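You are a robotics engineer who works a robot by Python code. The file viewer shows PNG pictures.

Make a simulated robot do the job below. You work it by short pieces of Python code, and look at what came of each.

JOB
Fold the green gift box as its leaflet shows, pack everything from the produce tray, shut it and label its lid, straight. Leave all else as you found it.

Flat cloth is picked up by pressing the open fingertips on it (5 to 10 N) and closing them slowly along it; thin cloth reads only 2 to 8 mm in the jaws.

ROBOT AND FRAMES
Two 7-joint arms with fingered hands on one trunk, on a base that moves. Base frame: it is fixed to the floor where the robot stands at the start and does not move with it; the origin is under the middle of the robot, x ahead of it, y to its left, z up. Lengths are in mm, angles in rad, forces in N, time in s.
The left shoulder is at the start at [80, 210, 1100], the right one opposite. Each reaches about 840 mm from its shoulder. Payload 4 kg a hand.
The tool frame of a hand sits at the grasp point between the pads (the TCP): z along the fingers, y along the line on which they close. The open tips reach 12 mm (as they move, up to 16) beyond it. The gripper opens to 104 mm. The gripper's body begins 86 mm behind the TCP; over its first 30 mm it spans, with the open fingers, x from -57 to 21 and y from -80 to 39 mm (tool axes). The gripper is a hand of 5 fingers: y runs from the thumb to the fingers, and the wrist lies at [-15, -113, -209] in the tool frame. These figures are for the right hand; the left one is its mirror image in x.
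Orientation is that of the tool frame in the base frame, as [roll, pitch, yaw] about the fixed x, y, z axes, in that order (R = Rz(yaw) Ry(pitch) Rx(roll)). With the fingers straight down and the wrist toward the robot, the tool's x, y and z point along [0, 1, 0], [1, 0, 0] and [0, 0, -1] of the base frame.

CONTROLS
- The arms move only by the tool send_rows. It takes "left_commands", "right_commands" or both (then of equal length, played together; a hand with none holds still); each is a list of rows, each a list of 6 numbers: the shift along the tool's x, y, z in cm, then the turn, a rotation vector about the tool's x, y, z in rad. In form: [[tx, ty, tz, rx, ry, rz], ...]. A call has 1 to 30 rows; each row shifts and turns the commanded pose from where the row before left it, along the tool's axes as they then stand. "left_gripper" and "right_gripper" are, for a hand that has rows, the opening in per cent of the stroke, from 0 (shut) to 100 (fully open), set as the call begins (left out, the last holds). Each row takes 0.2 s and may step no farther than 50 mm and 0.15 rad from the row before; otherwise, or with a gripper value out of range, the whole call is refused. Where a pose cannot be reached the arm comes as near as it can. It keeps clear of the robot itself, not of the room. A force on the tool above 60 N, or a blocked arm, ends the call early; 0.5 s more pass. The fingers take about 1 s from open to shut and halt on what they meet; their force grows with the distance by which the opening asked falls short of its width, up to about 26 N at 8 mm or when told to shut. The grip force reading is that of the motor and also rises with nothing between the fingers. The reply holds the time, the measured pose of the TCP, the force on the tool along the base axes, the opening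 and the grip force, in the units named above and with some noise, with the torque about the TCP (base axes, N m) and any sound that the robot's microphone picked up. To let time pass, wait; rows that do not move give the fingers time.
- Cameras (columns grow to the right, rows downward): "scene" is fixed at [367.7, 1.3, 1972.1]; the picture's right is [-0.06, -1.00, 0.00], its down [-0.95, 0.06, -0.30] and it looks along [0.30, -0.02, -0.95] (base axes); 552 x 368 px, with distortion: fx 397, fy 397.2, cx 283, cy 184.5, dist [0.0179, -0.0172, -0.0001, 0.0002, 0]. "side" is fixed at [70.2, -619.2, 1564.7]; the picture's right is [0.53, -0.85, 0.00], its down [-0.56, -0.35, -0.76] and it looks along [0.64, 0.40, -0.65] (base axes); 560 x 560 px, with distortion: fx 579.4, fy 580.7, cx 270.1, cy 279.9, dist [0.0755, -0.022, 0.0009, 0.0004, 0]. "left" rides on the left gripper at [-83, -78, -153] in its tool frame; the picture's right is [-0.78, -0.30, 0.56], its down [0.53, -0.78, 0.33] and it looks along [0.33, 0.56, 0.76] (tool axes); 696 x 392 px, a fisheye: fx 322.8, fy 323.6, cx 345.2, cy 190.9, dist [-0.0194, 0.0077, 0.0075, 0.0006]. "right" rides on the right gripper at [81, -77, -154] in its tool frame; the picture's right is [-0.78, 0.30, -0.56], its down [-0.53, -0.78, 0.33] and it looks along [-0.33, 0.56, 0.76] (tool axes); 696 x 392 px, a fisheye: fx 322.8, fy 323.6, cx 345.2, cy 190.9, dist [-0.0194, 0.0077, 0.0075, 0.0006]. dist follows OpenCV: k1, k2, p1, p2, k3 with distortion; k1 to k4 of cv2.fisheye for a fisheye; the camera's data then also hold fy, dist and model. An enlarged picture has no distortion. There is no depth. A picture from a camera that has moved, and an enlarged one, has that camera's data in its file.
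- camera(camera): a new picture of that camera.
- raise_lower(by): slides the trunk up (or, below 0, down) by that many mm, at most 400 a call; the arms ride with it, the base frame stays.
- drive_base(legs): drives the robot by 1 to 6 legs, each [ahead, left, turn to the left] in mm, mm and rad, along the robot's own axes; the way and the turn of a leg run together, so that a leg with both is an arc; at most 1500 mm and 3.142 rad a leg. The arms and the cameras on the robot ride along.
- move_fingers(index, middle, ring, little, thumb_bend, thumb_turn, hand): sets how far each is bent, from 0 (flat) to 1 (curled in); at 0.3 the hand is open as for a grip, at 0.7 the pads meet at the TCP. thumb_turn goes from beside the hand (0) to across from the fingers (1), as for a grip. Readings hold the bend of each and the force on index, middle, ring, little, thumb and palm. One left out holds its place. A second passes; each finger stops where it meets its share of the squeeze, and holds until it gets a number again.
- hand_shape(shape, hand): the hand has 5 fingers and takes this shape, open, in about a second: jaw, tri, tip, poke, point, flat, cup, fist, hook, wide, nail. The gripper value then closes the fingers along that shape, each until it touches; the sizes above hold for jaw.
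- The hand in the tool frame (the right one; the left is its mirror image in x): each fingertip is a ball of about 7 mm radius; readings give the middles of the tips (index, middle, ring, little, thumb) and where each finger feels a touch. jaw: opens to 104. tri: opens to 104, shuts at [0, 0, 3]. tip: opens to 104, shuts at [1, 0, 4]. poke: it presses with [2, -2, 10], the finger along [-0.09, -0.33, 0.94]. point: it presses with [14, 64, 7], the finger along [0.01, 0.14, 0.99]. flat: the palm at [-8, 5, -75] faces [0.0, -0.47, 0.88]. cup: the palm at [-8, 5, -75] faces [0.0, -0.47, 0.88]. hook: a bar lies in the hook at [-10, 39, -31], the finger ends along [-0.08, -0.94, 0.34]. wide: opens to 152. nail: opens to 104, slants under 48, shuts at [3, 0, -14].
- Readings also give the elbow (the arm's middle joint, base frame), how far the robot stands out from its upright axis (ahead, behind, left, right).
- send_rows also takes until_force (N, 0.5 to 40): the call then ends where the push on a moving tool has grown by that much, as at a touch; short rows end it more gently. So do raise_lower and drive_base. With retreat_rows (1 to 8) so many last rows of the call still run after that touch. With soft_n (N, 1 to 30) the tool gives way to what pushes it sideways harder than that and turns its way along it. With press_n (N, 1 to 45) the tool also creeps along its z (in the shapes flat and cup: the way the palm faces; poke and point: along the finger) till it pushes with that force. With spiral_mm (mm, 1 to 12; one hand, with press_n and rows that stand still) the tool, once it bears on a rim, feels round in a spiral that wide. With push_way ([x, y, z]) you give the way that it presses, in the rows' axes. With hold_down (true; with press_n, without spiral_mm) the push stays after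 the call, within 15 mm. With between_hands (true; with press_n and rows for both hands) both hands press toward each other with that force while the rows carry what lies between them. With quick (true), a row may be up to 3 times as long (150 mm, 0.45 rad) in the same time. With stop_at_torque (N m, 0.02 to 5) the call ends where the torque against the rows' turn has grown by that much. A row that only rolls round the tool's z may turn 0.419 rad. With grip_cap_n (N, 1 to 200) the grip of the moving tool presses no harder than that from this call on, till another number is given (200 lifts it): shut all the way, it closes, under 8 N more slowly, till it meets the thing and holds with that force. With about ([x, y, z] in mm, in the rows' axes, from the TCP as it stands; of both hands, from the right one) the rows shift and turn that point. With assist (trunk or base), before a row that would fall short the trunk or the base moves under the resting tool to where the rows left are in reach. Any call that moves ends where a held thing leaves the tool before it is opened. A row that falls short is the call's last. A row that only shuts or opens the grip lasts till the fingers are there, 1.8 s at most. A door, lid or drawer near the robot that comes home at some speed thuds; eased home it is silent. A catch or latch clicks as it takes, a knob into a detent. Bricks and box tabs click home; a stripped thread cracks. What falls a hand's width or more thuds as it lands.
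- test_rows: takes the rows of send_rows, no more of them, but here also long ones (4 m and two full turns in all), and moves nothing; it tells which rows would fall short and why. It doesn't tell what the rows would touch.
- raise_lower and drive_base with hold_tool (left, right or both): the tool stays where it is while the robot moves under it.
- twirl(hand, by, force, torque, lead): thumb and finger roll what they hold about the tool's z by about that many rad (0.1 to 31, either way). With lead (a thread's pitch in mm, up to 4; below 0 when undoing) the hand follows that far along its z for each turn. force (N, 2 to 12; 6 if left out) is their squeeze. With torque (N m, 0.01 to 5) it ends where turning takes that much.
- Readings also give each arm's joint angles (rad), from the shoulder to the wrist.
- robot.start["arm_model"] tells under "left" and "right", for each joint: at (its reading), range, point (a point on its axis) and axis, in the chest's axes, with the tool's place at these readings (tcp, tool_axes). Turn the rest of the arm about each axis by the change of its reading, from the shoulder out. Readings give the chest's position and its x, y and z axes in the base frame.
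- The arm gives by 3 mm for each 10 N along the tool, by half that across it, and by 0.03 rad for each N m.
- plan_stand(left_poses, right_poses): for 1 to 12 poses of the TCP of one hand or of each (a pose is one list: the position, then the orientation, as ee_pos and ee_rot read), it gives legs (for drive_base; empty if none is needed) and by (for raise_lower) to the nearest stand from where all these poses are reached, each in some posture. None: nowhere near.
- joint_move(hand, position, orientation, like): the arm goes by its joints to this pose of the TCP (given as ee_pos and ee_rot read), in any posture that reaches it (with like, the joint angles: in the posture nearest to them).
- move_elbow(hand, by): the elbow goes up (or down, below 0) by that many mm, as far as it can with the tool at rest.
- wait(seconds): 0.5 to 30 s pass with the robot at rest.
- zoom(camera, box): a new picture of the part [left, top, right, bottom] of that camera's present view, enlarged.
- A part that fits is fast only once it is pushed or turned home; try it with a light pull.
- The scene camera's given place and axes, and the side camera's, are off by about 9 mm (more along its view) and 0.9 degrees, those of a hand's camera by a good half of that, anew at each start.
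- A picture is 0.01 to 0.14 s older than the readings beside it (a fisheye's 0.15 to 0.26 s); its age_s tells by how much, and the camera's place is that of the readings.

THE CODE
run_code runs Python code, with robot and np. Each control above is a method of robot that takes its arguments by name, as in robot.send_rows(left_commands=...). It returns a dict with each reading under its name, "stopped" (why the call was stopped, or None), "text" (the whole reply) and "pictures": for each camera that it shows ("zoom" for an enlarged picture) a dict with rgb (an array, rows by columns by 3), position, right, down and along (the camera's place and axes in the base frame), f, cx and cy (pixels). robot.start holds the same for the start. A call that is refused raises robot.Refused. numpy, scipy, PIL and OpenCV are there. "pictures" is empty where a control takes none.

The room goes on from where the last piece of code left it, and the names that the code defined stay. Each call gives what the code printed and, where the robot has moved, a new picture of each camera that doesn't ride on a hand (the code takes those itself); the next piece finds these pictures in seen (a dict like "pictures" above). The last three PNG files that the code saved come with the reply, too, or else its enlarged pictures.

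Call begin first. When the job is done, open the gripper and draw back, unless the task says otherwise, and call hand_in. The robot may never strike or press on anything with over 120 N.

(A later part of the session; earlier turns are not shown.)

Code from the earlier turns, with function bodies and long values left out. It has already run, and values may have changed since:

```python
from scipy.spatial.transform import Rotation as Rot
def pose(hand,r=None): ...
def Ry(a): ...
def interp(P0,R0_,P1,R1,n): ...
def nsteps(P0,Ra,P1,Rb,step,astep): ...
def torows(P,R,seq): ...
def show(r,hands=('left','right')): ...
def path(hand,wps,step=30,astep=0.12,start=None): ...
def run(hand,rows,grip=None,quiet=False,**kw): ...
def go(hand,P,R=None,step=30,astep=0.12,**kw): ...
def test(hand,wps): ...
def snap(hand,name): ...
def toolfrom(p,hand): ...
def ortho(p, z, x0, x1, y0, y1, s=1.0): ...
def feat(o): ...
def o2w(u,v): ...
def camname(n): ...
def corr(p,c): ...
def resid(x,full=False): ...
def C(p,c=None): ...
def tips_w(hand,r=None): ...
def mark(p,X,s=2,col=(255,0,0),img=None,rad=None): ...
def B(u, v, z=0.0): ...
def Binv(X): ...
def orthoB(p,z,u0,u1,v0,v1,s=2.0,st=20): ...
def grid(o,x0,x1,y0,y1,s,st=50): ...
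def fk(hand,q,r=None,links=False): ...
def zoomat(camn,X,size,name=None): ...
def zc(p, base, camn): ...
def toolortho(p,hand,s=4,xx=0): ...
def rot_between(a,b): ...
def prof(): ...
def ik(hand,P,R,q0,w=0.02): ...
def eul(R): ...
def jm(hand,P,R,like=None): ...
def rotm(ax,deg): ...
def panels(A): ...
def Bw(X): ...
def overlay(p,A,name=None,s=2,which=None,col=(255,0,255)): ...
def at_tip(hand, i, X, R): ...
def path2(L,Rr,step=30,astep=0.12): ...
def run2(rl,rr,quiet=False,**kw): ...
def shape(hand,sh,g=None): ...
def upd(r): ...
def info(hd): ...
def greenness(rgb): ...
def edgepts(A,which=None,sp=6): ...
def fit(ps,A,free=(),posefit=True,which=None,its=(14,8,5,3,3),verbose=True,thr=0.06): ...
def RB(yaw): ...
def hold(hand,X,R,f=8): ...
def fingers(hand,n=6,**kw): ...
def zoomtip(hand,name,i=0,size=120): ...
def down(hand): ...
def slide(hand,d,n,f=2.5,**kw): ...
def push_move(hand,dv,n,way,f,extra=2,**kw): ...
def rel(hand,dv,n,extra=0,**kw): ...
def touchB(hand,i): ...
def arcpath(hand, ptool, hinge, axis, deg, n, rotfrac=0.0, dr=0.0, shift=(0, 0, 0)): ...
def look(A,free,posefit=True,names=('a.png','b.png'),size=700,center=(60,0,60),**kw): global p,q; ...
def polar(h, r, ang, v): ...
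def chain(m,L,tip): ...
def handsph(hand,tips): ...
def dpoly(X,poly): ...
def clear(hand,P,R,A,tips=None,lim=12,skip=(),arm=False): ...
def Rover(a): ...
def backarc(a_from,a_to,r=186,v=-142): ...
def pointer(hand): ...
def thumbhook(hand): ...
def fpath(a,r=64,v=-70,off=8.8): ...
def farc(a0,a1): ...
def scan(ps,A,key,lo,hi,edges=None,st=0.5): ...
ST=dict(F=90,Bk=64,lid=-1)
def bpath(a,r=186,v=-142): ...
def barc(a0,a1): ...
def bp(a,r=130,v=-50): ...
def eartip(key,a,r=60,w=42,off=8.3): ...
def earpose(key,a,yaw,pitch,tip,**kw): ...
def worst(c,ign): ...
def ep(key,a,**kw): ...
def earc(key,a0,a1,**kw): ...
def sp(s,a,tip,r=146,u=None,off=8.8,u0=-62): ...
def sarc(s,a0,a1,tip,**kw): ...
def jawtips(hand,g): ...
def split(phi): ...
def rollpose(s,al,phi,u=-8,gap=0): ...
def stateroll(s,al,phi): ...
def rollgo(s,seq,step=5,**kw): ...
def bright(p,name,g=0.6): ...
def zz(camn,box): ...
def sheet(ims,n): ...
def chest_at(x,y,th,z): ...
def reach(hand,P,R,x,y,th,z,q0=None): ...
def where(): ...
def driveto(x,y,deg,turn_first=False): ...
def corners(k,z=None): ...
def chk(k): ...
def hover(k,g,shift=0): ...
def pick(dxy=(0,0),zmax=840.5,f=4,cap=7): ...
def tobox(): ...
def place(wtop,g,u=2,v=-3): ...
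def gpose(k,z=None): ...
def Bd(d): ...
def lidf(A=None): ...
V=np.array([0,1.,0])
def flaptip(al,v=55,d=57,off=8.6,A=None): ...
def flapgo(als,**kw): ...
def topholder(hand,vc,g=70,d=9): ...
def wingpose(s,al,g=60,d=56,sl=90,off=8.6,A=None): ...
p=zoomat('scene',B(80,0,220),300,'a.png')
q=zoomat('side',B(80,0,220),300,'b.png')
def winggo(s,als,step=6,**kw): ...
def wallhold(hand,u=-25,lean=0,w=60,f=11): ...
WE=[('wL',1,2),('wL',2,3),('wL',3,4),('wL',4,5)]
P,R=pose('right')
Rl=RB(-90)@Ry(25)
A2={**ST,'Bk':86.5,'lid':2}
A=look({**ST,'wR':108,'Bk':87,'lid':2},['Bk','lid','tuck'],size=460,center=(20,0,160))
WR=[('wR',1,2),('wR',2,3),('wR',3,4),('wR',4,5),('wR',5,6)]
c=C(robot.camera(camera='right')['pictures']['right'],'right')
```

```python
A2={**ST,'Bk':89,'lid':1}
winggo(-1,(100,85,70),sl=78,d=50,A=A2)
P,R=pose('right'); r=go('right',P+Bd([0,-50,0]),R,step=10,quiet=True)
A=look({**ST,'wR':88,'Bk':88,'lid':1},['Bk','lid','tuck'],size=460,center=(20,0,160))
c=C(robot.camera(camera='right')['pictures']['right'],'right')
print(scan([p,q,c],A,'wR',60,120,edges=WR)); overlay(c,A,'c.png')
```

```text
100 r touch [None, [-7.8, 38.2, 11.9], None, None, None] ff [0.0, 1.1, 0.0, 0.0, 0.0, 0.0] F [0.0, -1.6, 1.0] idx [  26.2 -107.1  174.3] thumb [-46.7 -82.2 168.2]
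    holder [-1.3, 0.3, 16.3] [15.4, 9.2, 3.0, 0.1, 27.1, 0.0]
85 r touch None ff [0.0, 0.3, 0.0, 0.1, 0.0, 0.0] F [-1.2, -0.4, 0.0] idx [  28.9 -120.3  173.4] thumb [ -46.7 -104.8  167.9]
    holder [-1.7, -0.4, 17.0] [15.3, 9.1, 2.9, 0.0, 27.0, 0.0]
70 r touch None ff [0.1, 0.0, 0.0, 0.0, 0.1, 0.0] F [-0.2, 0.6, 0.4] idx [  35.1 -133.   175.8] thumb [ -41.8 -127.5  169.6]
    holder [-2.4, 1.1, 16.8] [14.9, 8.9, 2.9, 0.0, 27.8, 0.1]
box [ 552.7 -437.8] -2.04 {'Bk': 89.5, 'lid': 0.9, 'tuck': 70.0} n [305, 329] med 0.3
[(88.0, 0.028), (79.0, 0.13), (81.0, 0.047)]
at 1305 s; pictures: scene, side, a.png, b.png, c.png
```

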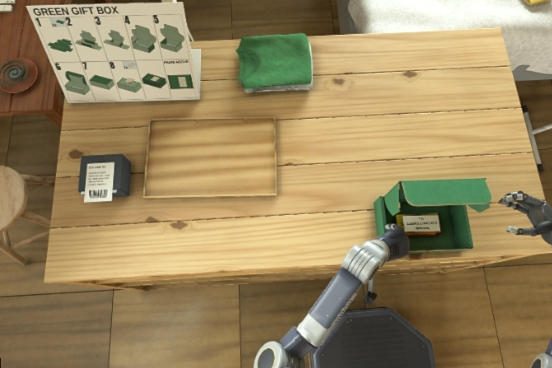

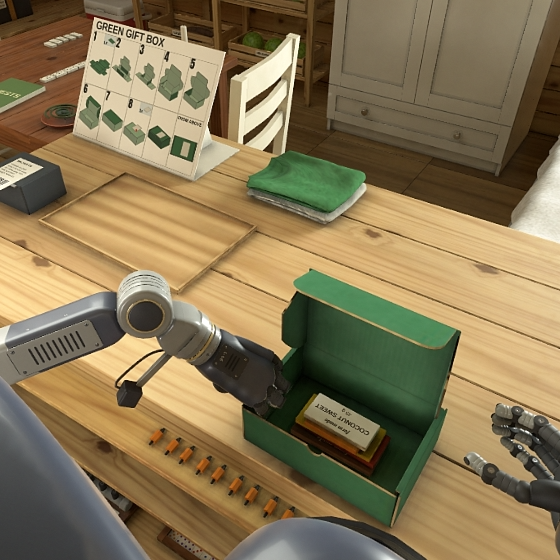

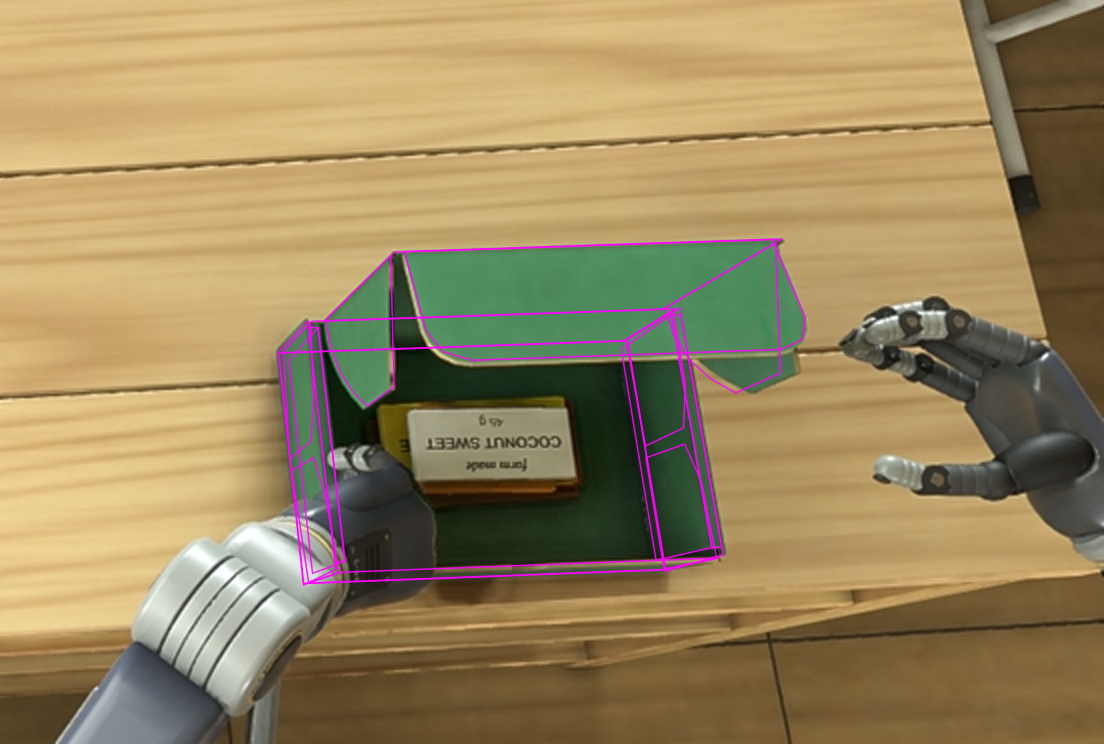

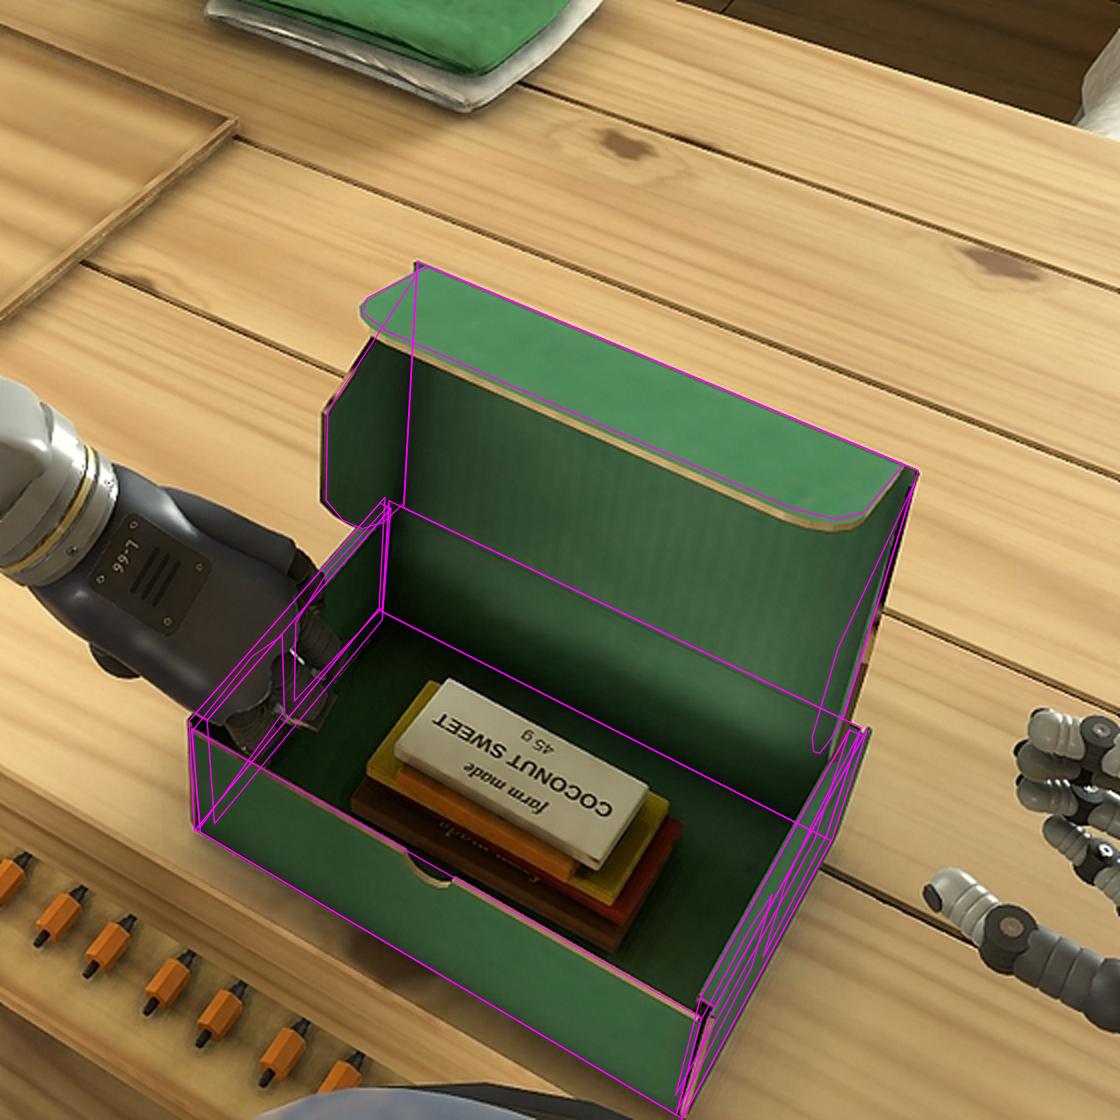

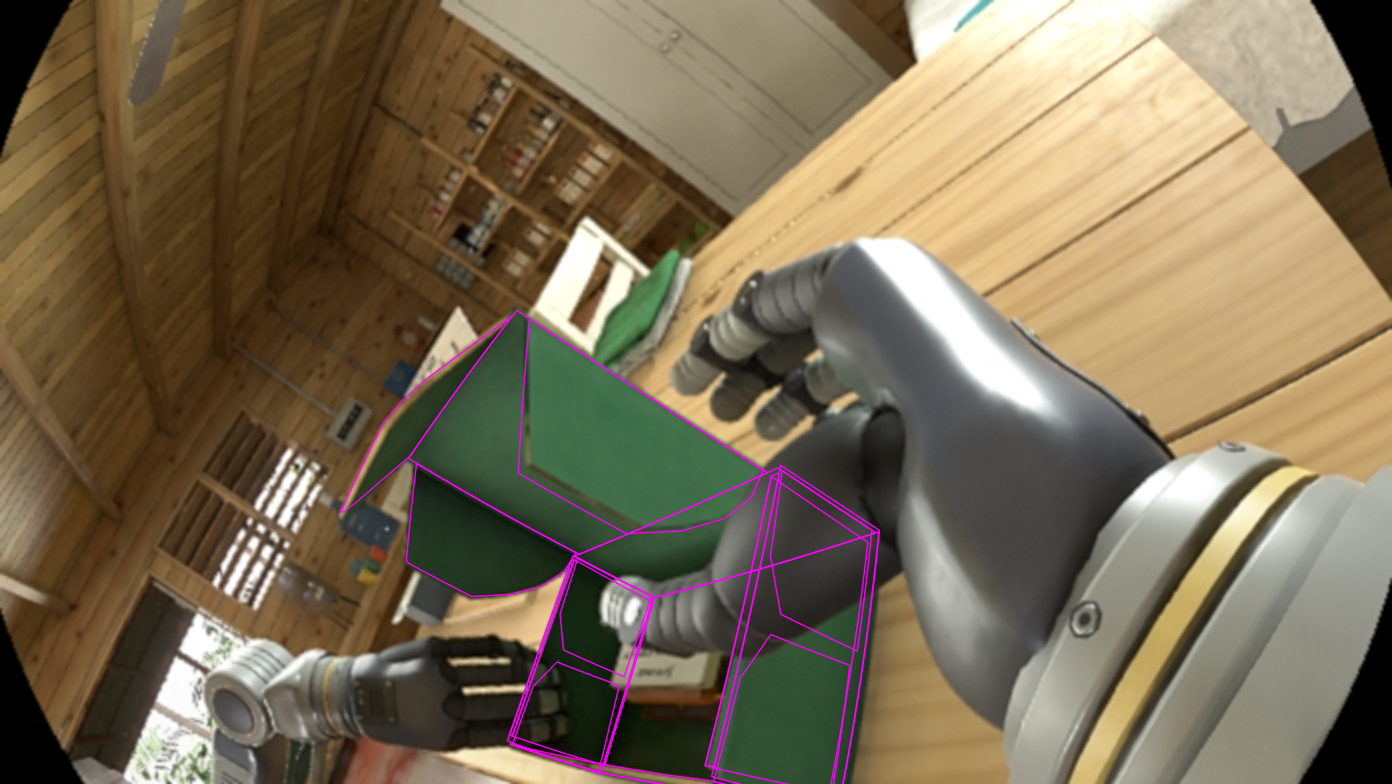

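```python
A2={**ST,'Bk':89,'lid':0}
r=go('right',*wingpose(-1,72,sl=78,d=52,A=A2),step=12,quiet=True)
winggo(-1,(90,108,120,131),sl=78,d=52,A=A2)
A=look({**ST,'wR':132,'Bk':88,'lid':0},['Bk','lid','tuck'],size=460,center=(20,0,160))
c=C(robot.camera(camera='right')['pictures']['right'],'right')
print(scan([p,q,c],A,'wR',100,160,edges=WR[3:])); overlay(c,A,'c.png')
```

```text
90 r touch [None, [-7.6, 37.9, 12.1], None, None, None] ff [0.0, 0.4, 0.1, 0.1, 0.0, 0.0] F [0.0, -0.7, 0.3] idx [  27.9 -114.2  176.7] thumb [-46.9 -95.1 172.1]
    holder [-1.0, -0.2, 16.6] [15.3, 8.8, 2.8, 0.0, 26.9, 0.0]
108 r touch [None, [-6.6, 39.3, 12.3], None, None, None] ff [0.1, 1.3, 0.1, 0.1, 0.1, 0.0] F [0.8, -1.4, 0.0] idx [  24.9 -100.5  175.8] thumb [-46.2 -70.4 170.6]
    holder [-1.5, -0.2, 16.2] [15.2, 8.9, 2.7, 0.1, 26.9, 0.0]
120 r touch [None, [-6.7, 37.8, 12.7], None, None, None] ff [0.1, 1.5, 0.0, 0.0, 0.0, 0.0] F [-0.6, -1.7, 0.6] idx [ 29.8 -89.4 175.4] thumb [-36.9 -51.5 170.7]
    holder [-0.4, -0.7, 16.5] [15.4, 8.9, 2.8, 0.0, 26.7, 0.1]
131 r touch [None, [-11.7, 38.7, 13.0], None, None, None] ff [0.0, 2.3, 0.0, 0.0, 0.1, 0.1] F [-0.8, -1.9, -0.4] idx [ 34.4 -81.9 176.9] thumb [-28.9 -38.1 171.7]
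    holder [-0.5, -0.4, 16.7] [15.5, 8.8, 2.6, 0.0, 26.7, 0.1]
box [ 552.9 -437.2] -2.06 {'Bk': 89.5, 'lid': -1.9, 'tuck': 71.5} n [307, 243] med 0.23
[(130.0, 0.044), (132.0, 0.131), (133.0, 0.089)]
at 1311 s; pictures: scene, side, a.png, b.png, c.png
```

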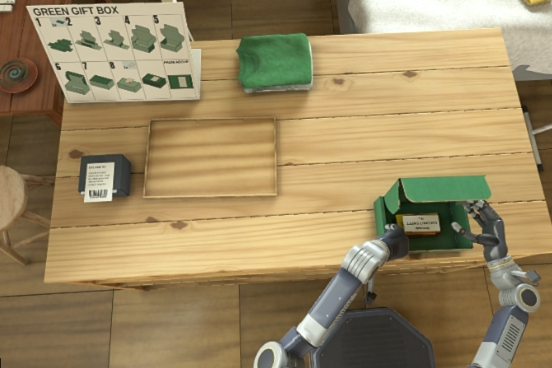

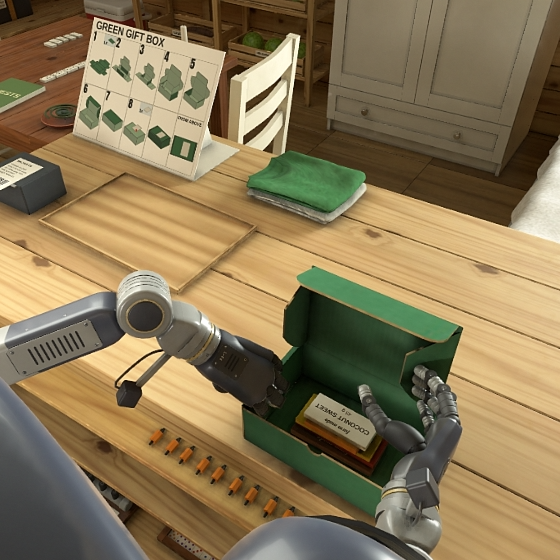

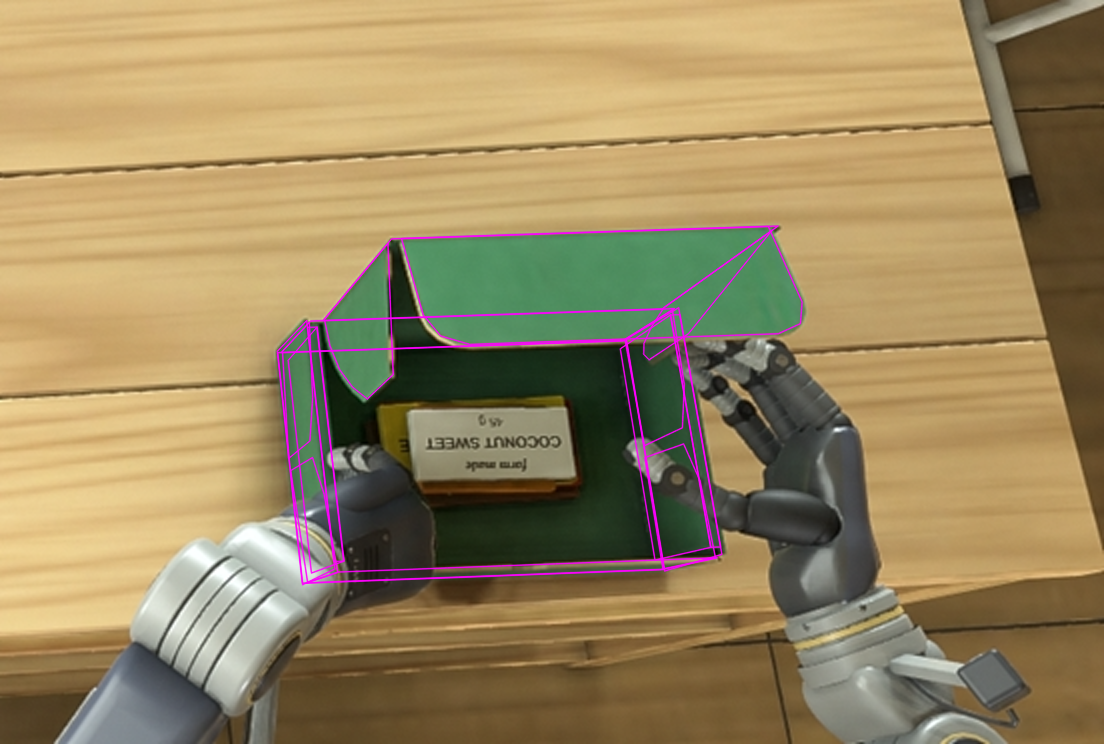

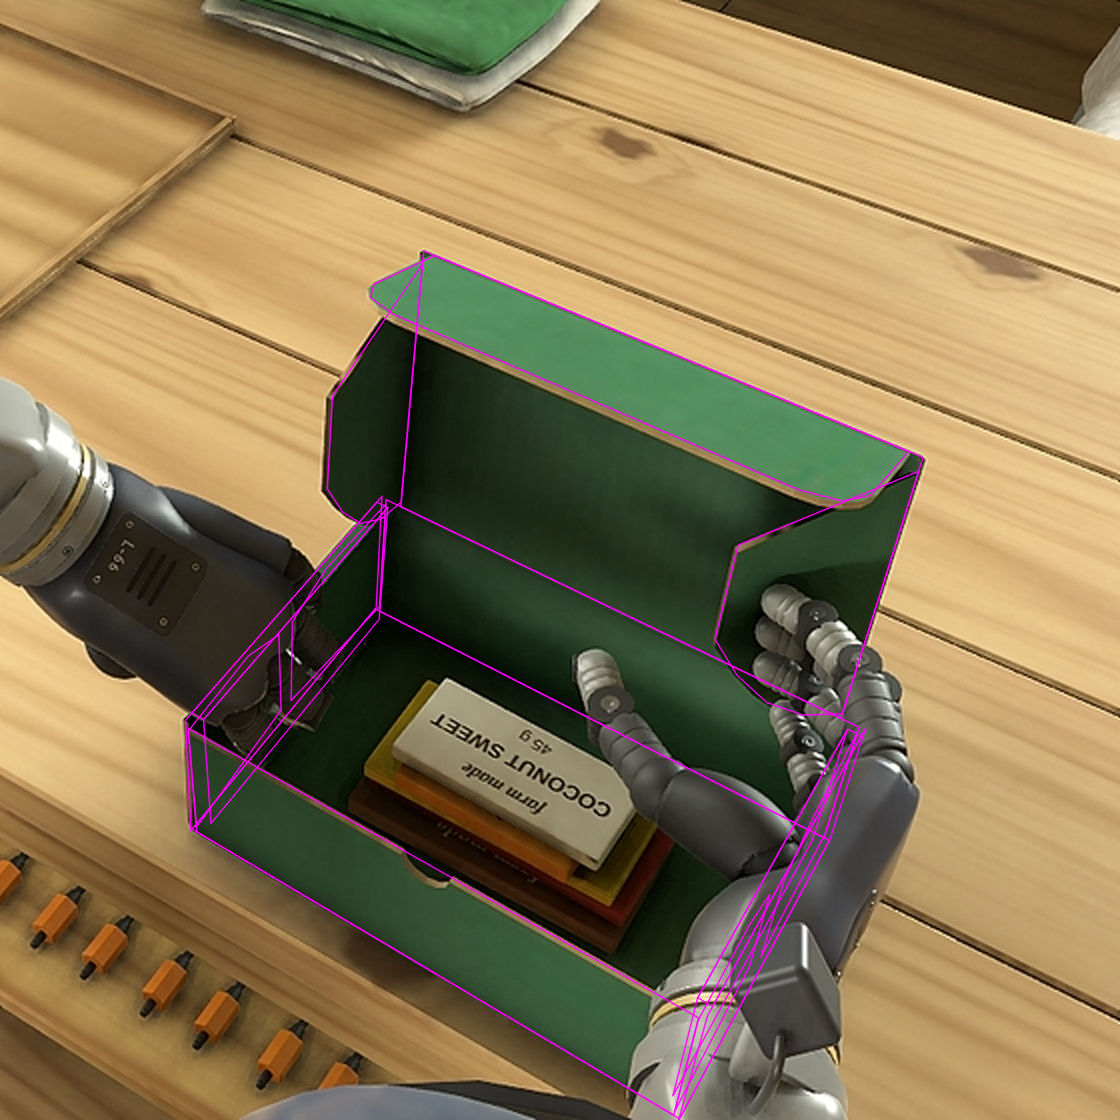

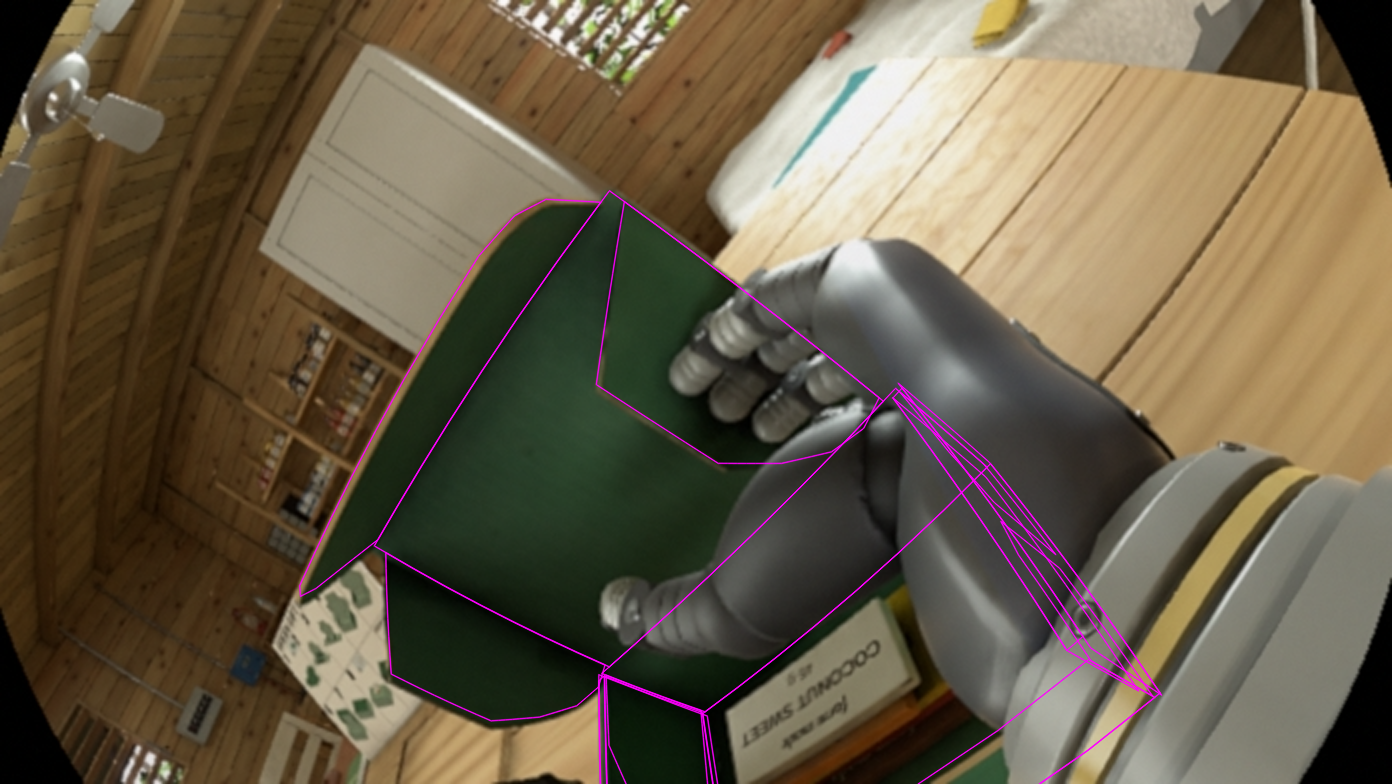

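```python
D=wingpose(-1,136,sl=78,d=52,A=A2)[0]-wingpose(-1,131,sl=78,d=52,A=A2)[0]; print(D)
tipd=(wingpose(-1,135,sl=78,d=52,A=A2)[0]-wingpose(-1,131,sl=78,d=52,A=A2)[0])
r=rel('right',tipd,2,extra=3); info('right')
winggo(-1,(118,100,80),sl=78,d=52,A=A2)
P,R=pose('right'); r=go('right',P+Bd([0,-60,0]),R,step=10,quiet=True)
A=look({**ST,'wR':90,'Bk':89,'lid':0},['Bk','lid','tuck'],size=460,center=(20,0,160))
c=C(robot.camera(camera='right')['pictures']['right'],'right')
print(scan([p,q,c],A,'wR',60,120,edges=WR[3:])); print(scan([p,q,c],A,'wL',60,120,edges=[('wL',4,5),('wL',5,6)])); overlay(c,A,'c.png')
```

```text
[ 2.7  3.7 -0. ]
r touch [[10.2, 42.5, 12.3], None, None, None, None] ff [1.7, 0.0, 0.1, 0.0, 0.0, 0.0] F [-1.1, -1.7, 0.3] idx [ 35.4 -76.6 176.6] thumb [-28.8 -32.9 171.9]
118 r touch [None, [-13.4, 38.2, 11.7], None, None, None] ff [0.0, 0.7, 0.1, 0.0, 0.0, 0.0] F [-0.7, -0.3, -0.5] idx [ 31.  -90.7 174.2] thumb [-37.2 -55.4 170.6]
    holder [-0.1, -1.0, 16.3] [15.7, 9.1, 2.8, 0.0, 26.6, 0.0]
100 r touch [None, [-10.1, 37.3, 12.1], None, None, None] ff [0.0, 0.5, 0.0, 0.0, 0.0, 0.0] F [0.1, -0.2, -0.2] idx [  26.7 -105.6  173.8] thumb [-46.2 -81.4 170.5]
    holder [-0.3, -0.3, 16.1] [15.5, 8.9, 2.8, 0.0, 26.6, 0.0]
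80 r touch None ff [0.0, 0.0, 0.0, 0.0, 0.0, 0.0] F [-0.3, 0.4, -0.5] idx [  28.8 -124.5  174. ] thumb [ -47.2 -113.2  170.7]
    holder [-1.3, -1.2, 17.2] [15.5, 8.9, 2.8, 0.0, 26.7, 0.0]
box [ 552.9 -437.9] -1.89 {'Bk': 89.2, 'lid': 0.0, 'tuck': 69.9} n [295, 322] med 0.34
[(108.5, 0.023), (97.5, 0.14), (102.0, 0.072)]
[(91.0, 0.084), (88.5, 0.05), (119.5, 0.012)]
at 1318 s; pictures: scene, side, a.png, b.png, c.png
```

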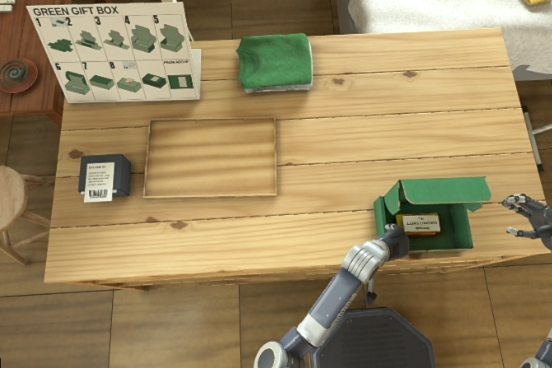

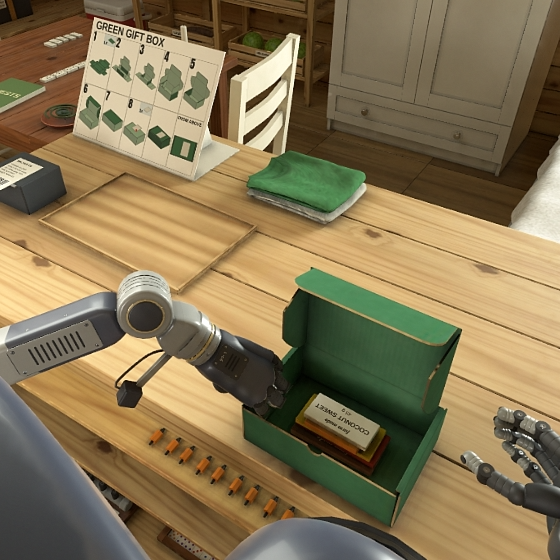

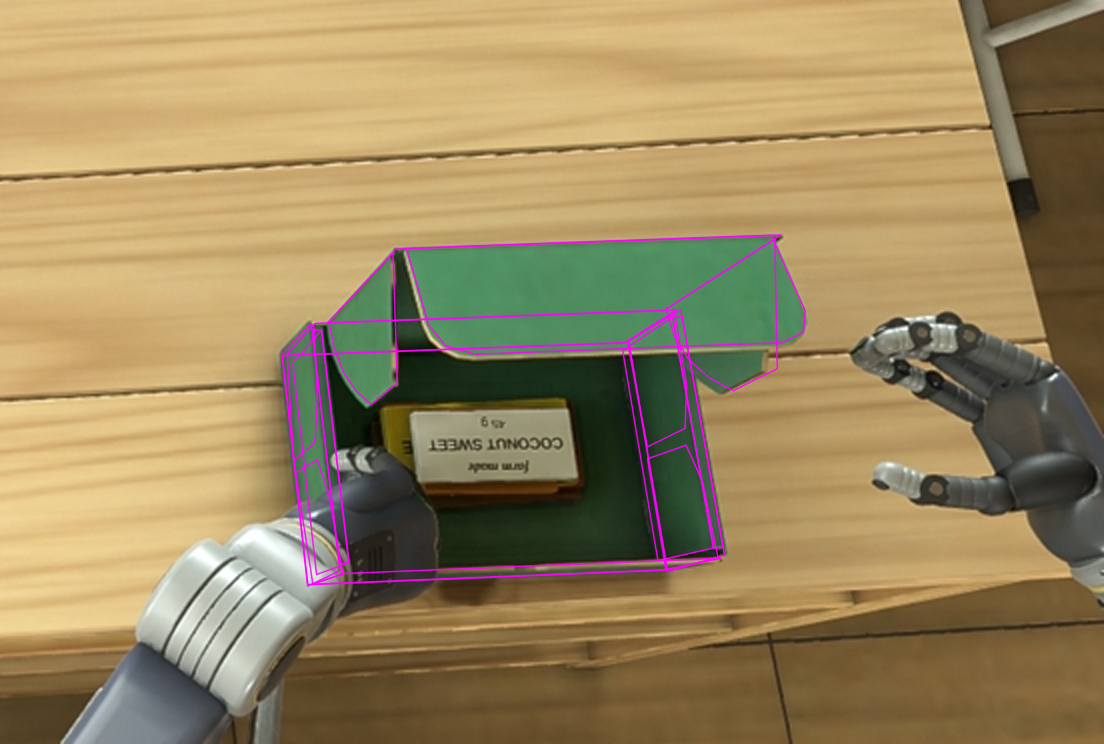

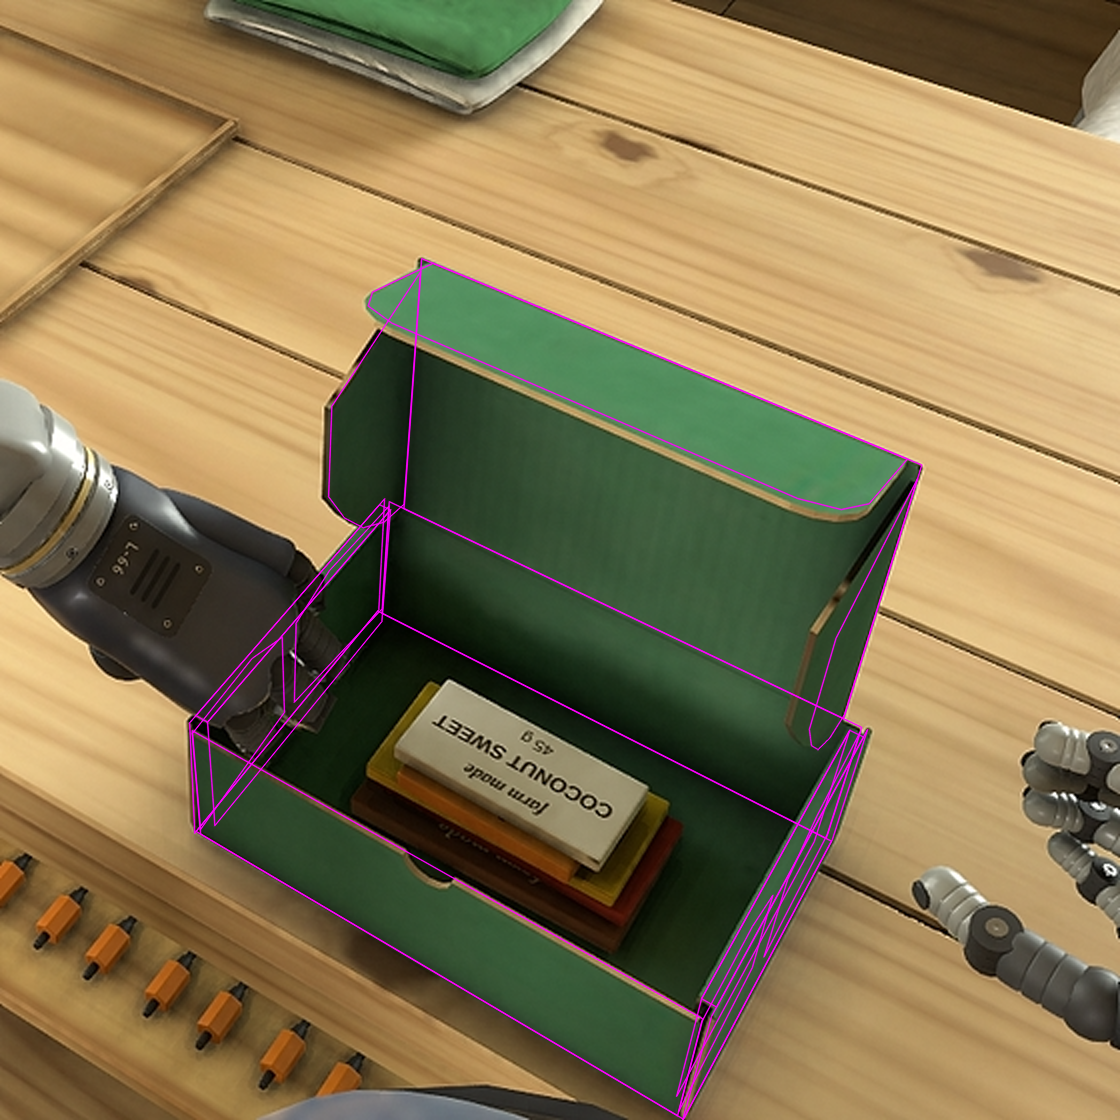

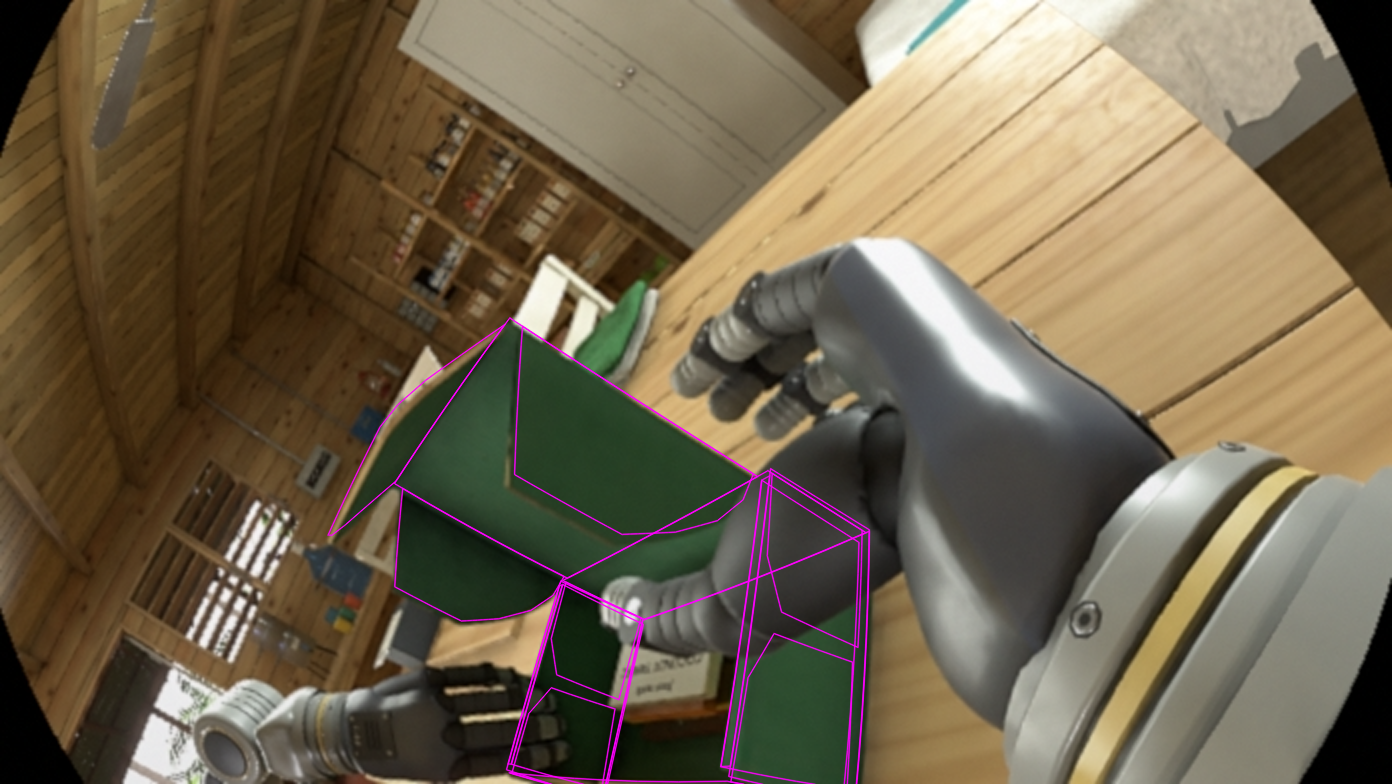

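```python
ST.update({k:float(A[k]) for k in ('Bk','lid','tuck')}); ST['wR']=97.5; ST['wL']=90
H,e,n=lidf(); y=Bd(-V); z=Bd(-n); Rw=np.c_[np.cross(y,z),y,z]; Pw=B(*(H+95*e-107.5*V+61*n))
print(clear('right',Pw,Rw,ST,tips=jawtips('right',36),lim=15,arm=True))
print(robot.test_rows(right_commands=path('right',[(Pw+Bd(40*n-40*V),Rw),(Pw+Bd(35*n),Rw),(Pw,Rw)],200,1))['text'].split('\n')[0])
P,R=pose('right'); r=go('right',P+Bd(50*n),R,quiet=True,grip=36)
r=go('right',Pw+Bd(40*n-20*V),Rw,quiet=True,step=15); r=go('right',Pw+Bd(30*n),Rw,quiet=True,step=8); r=go('right',Pw,Rw,quiet=True,step=6); info('right'); print(Binv(pose('right')[0]),Binv(Pw))
r=run('right',[[0]*6]*6,grip=12,quiet=True); info('right')
r=run('right',[[0]*6]*6,grip=5,quiet=True); info('right')
r=run('right',[[0]*6]*4,grip=36,quiet=True); r=go('right',Pw+Bd(40*n),Rw,quiet=True,step=10); r=go('right',Pw+Bd(50*n-90*V),Rw,quiet=True)
A=look({**ST,'wR':91},['Bk','lid','tuck'],size=460,center=(20,0,160))
print(scan([p,q],A,'wR',60,120,edges=WR[3:]))
```

```text
{'thumb3-wR': 9}
every row is in reach
r touch None ff [0.0, 0.1, 0.1, 0.0, 0.0, 0.0] F [-0.2, -0.3, 0.2] idx [  20.3 -136.   177.8] thumb [ 18.4 -83.7 171.9]
[  16.1 -110.3  171.8] [  18.  -107.5  175.8]
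r touch None ff [0.1, 0.0, 0.0, 0.0, 0.0, 0.1] F [0.2, -0.3, -0.3] idx [  20.4 -123.9  177.9] thumb [ 19.6 -96.8 171.8]
r touch [[5.2, 2.2, 2.6], [-10.6, 2.1, 2.6], [-26.8, 3.0, -0.1], None, [1.4, -1.4, 2.0]] ff [2.9, 0.5, 0.9, 0.0, 4.5, 0.0] F [0.2, -0.3, 0.1] idx [  19.5 -118.8  176.7] thumb [  18.3 -104.9  172.8]
box [ 553.  -437.9] -1.92 {'Bk': 89.1, 'lid': 0.7, 'tuck': 69.8} n [299, 292] med 0.29
[(118.0, 0.026), (86.5, 0.137)]
at 1334 s; pictures: scene, side, a.png, b.png
```

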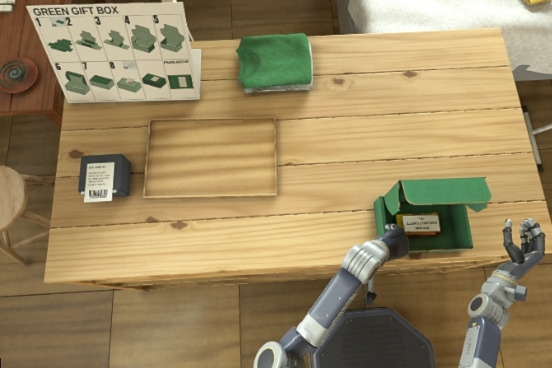

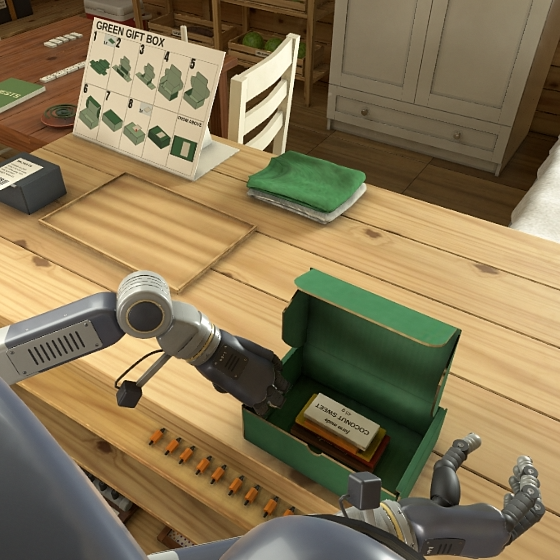

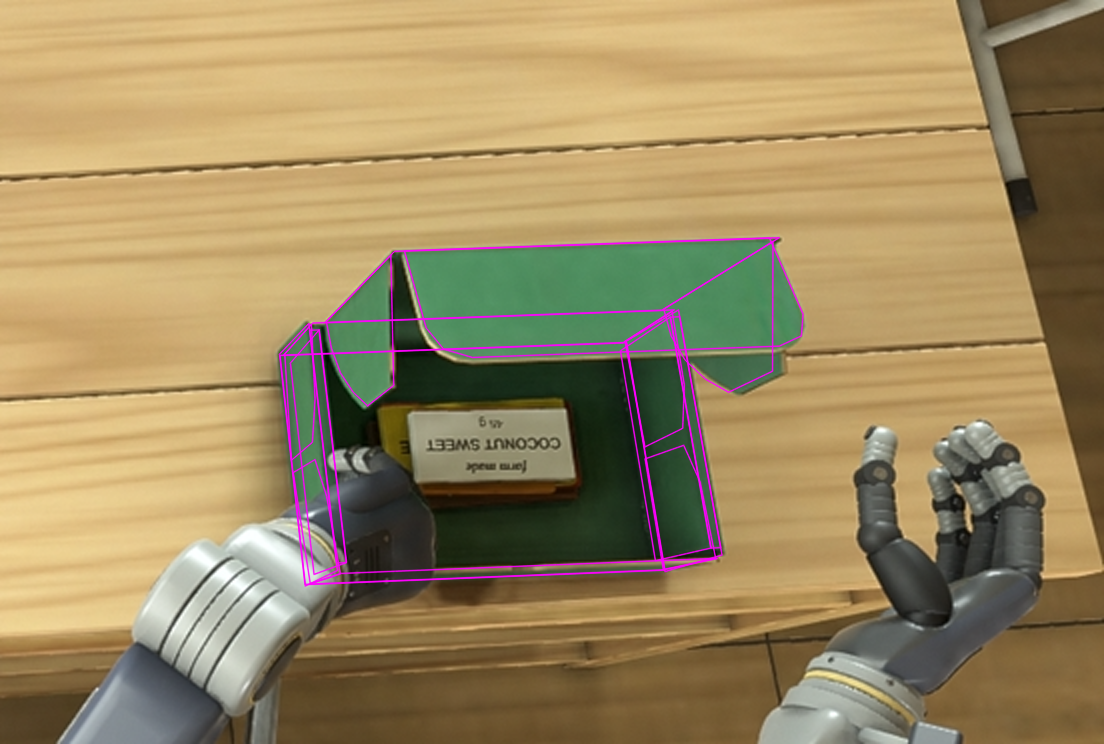

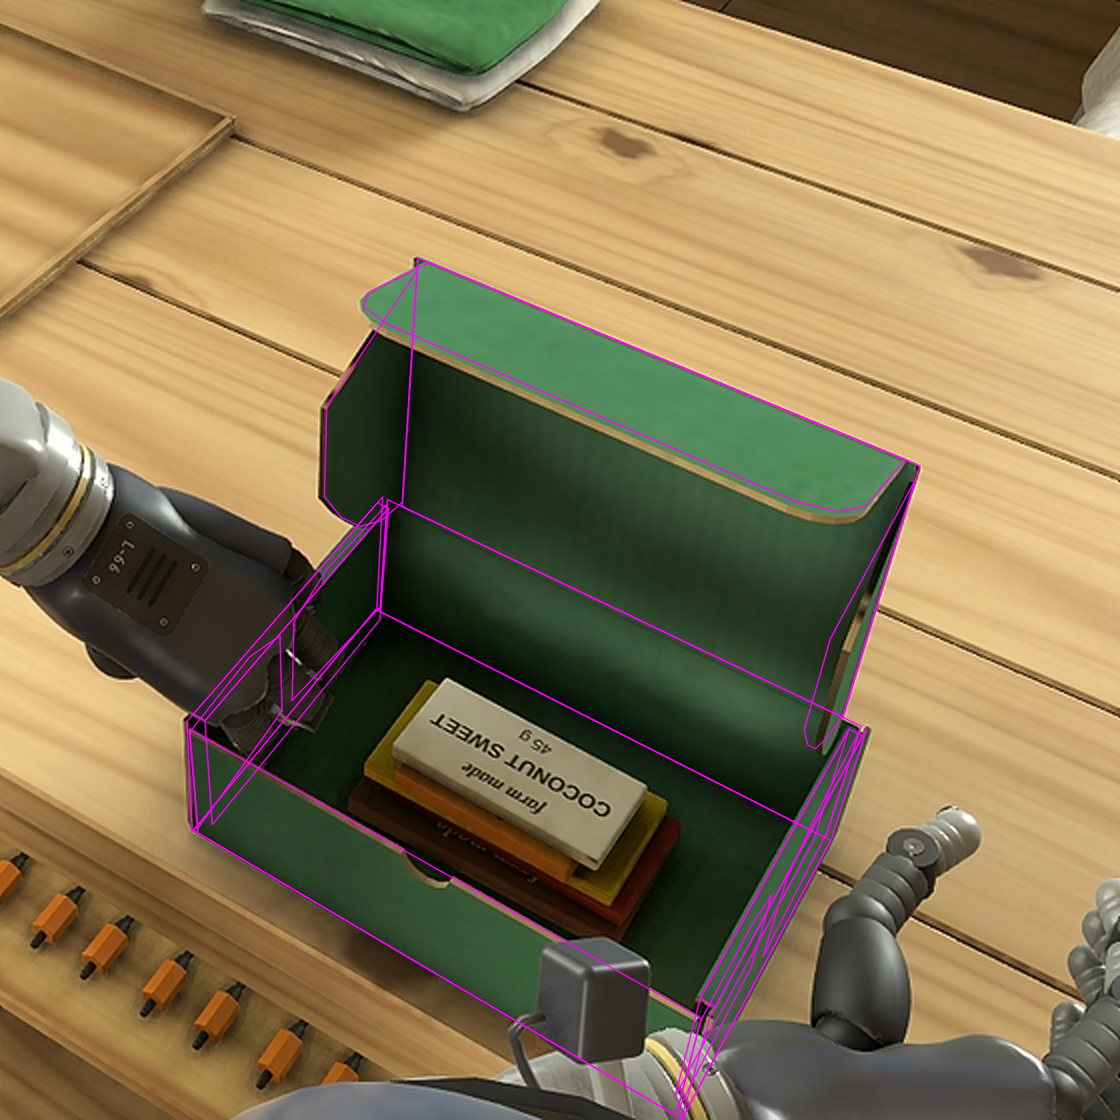

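```python
def fine(hand,P,R,tol=0.7,n=4):
    for i in range(n):
        Ps=[];Rs=[]
        for k in range(2): run(hand,[[0]*6],quiet=True); a,b=pose(hand); Ps.append(a); Rs.append(b)
        Pm=np.mean(Ps,0); Rm=Rot.from_matrix(np.array(Rs)).mean().as_matrix(); rv=Rot.from_matrix(Rm.T@R).as_rotvec()
        if np.linalg.norm(P-Pm)<tol and np.linalg.norm(rv)<0.006: break
        run(hand,[[*map(float,Rm.T@(P-Pm)/10),*map(float,rv)],[0]*6],quiet=True)
    return Pm-P
Pw=B(*(H+95*e-106.8*V+61*n))
r=go('right',Pw+Bd(30*n-3*V),Rw,quiet=True,step=15); r=go('right',Pw,Rw,quiet=True,step=6); print(fine('right',Pw,Rw))
r=run('right',[[0]*6]*6,grip=12,quiet=True); info('right')
r=run('right',[[0]*6]*6,grip=5,quiet=True); info('right')
r=run('right',[[0]*6]*4,grip=36,quiet=True); r=go('right',Pw+Bd(40*n),Rw,quiet=True,step=10); r=go('right',Pw+Bd(50*n-90*V),Rw,quiet=True)
A=look({**ST,'wR':91},['Bk','lid','tuck'],size=460,center=(20,0,160))
print(scan([p,q],A,'wR',60,120,edges=WR[3:]),scan([p,q],A,'wL',60,120,edges=[('wL',4,5),('wL',5,6)]))
```

```text
[-0.3 -0.   1.4]
r touch None ff [0.0, 0.0, 0.1, 0.0, 0.0, 0.0] F [0.5, -0.1, -0.1] idx [  21.9 -119.5  181.9] thumb [ 21.5 -91.7 175.7]
r touch [[6.5, 2.0, 3.4], None, None, None, [-0.7, -1.0, 3.8]] ff [0.5, 0.1, 0.0, 0.1, 0.8, 0.0] F [-0.7, 0.0, -0.3] idx [  21.6 -115.3  182.3] thumb [ 21.1 -99.1 175.8]
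box [ 553.  -437.8] -2.05 {'Bk': 89.3, 'lid': 0.4, 'tuck': 69.7} n [272, 292] med 0.28
[(113.0, 0.027), (90.0, 0.14)] [(91.0, 0.077), (88.5, 0.063)]
at 1354 s; pictures: scene, side, a.png, b.png
```

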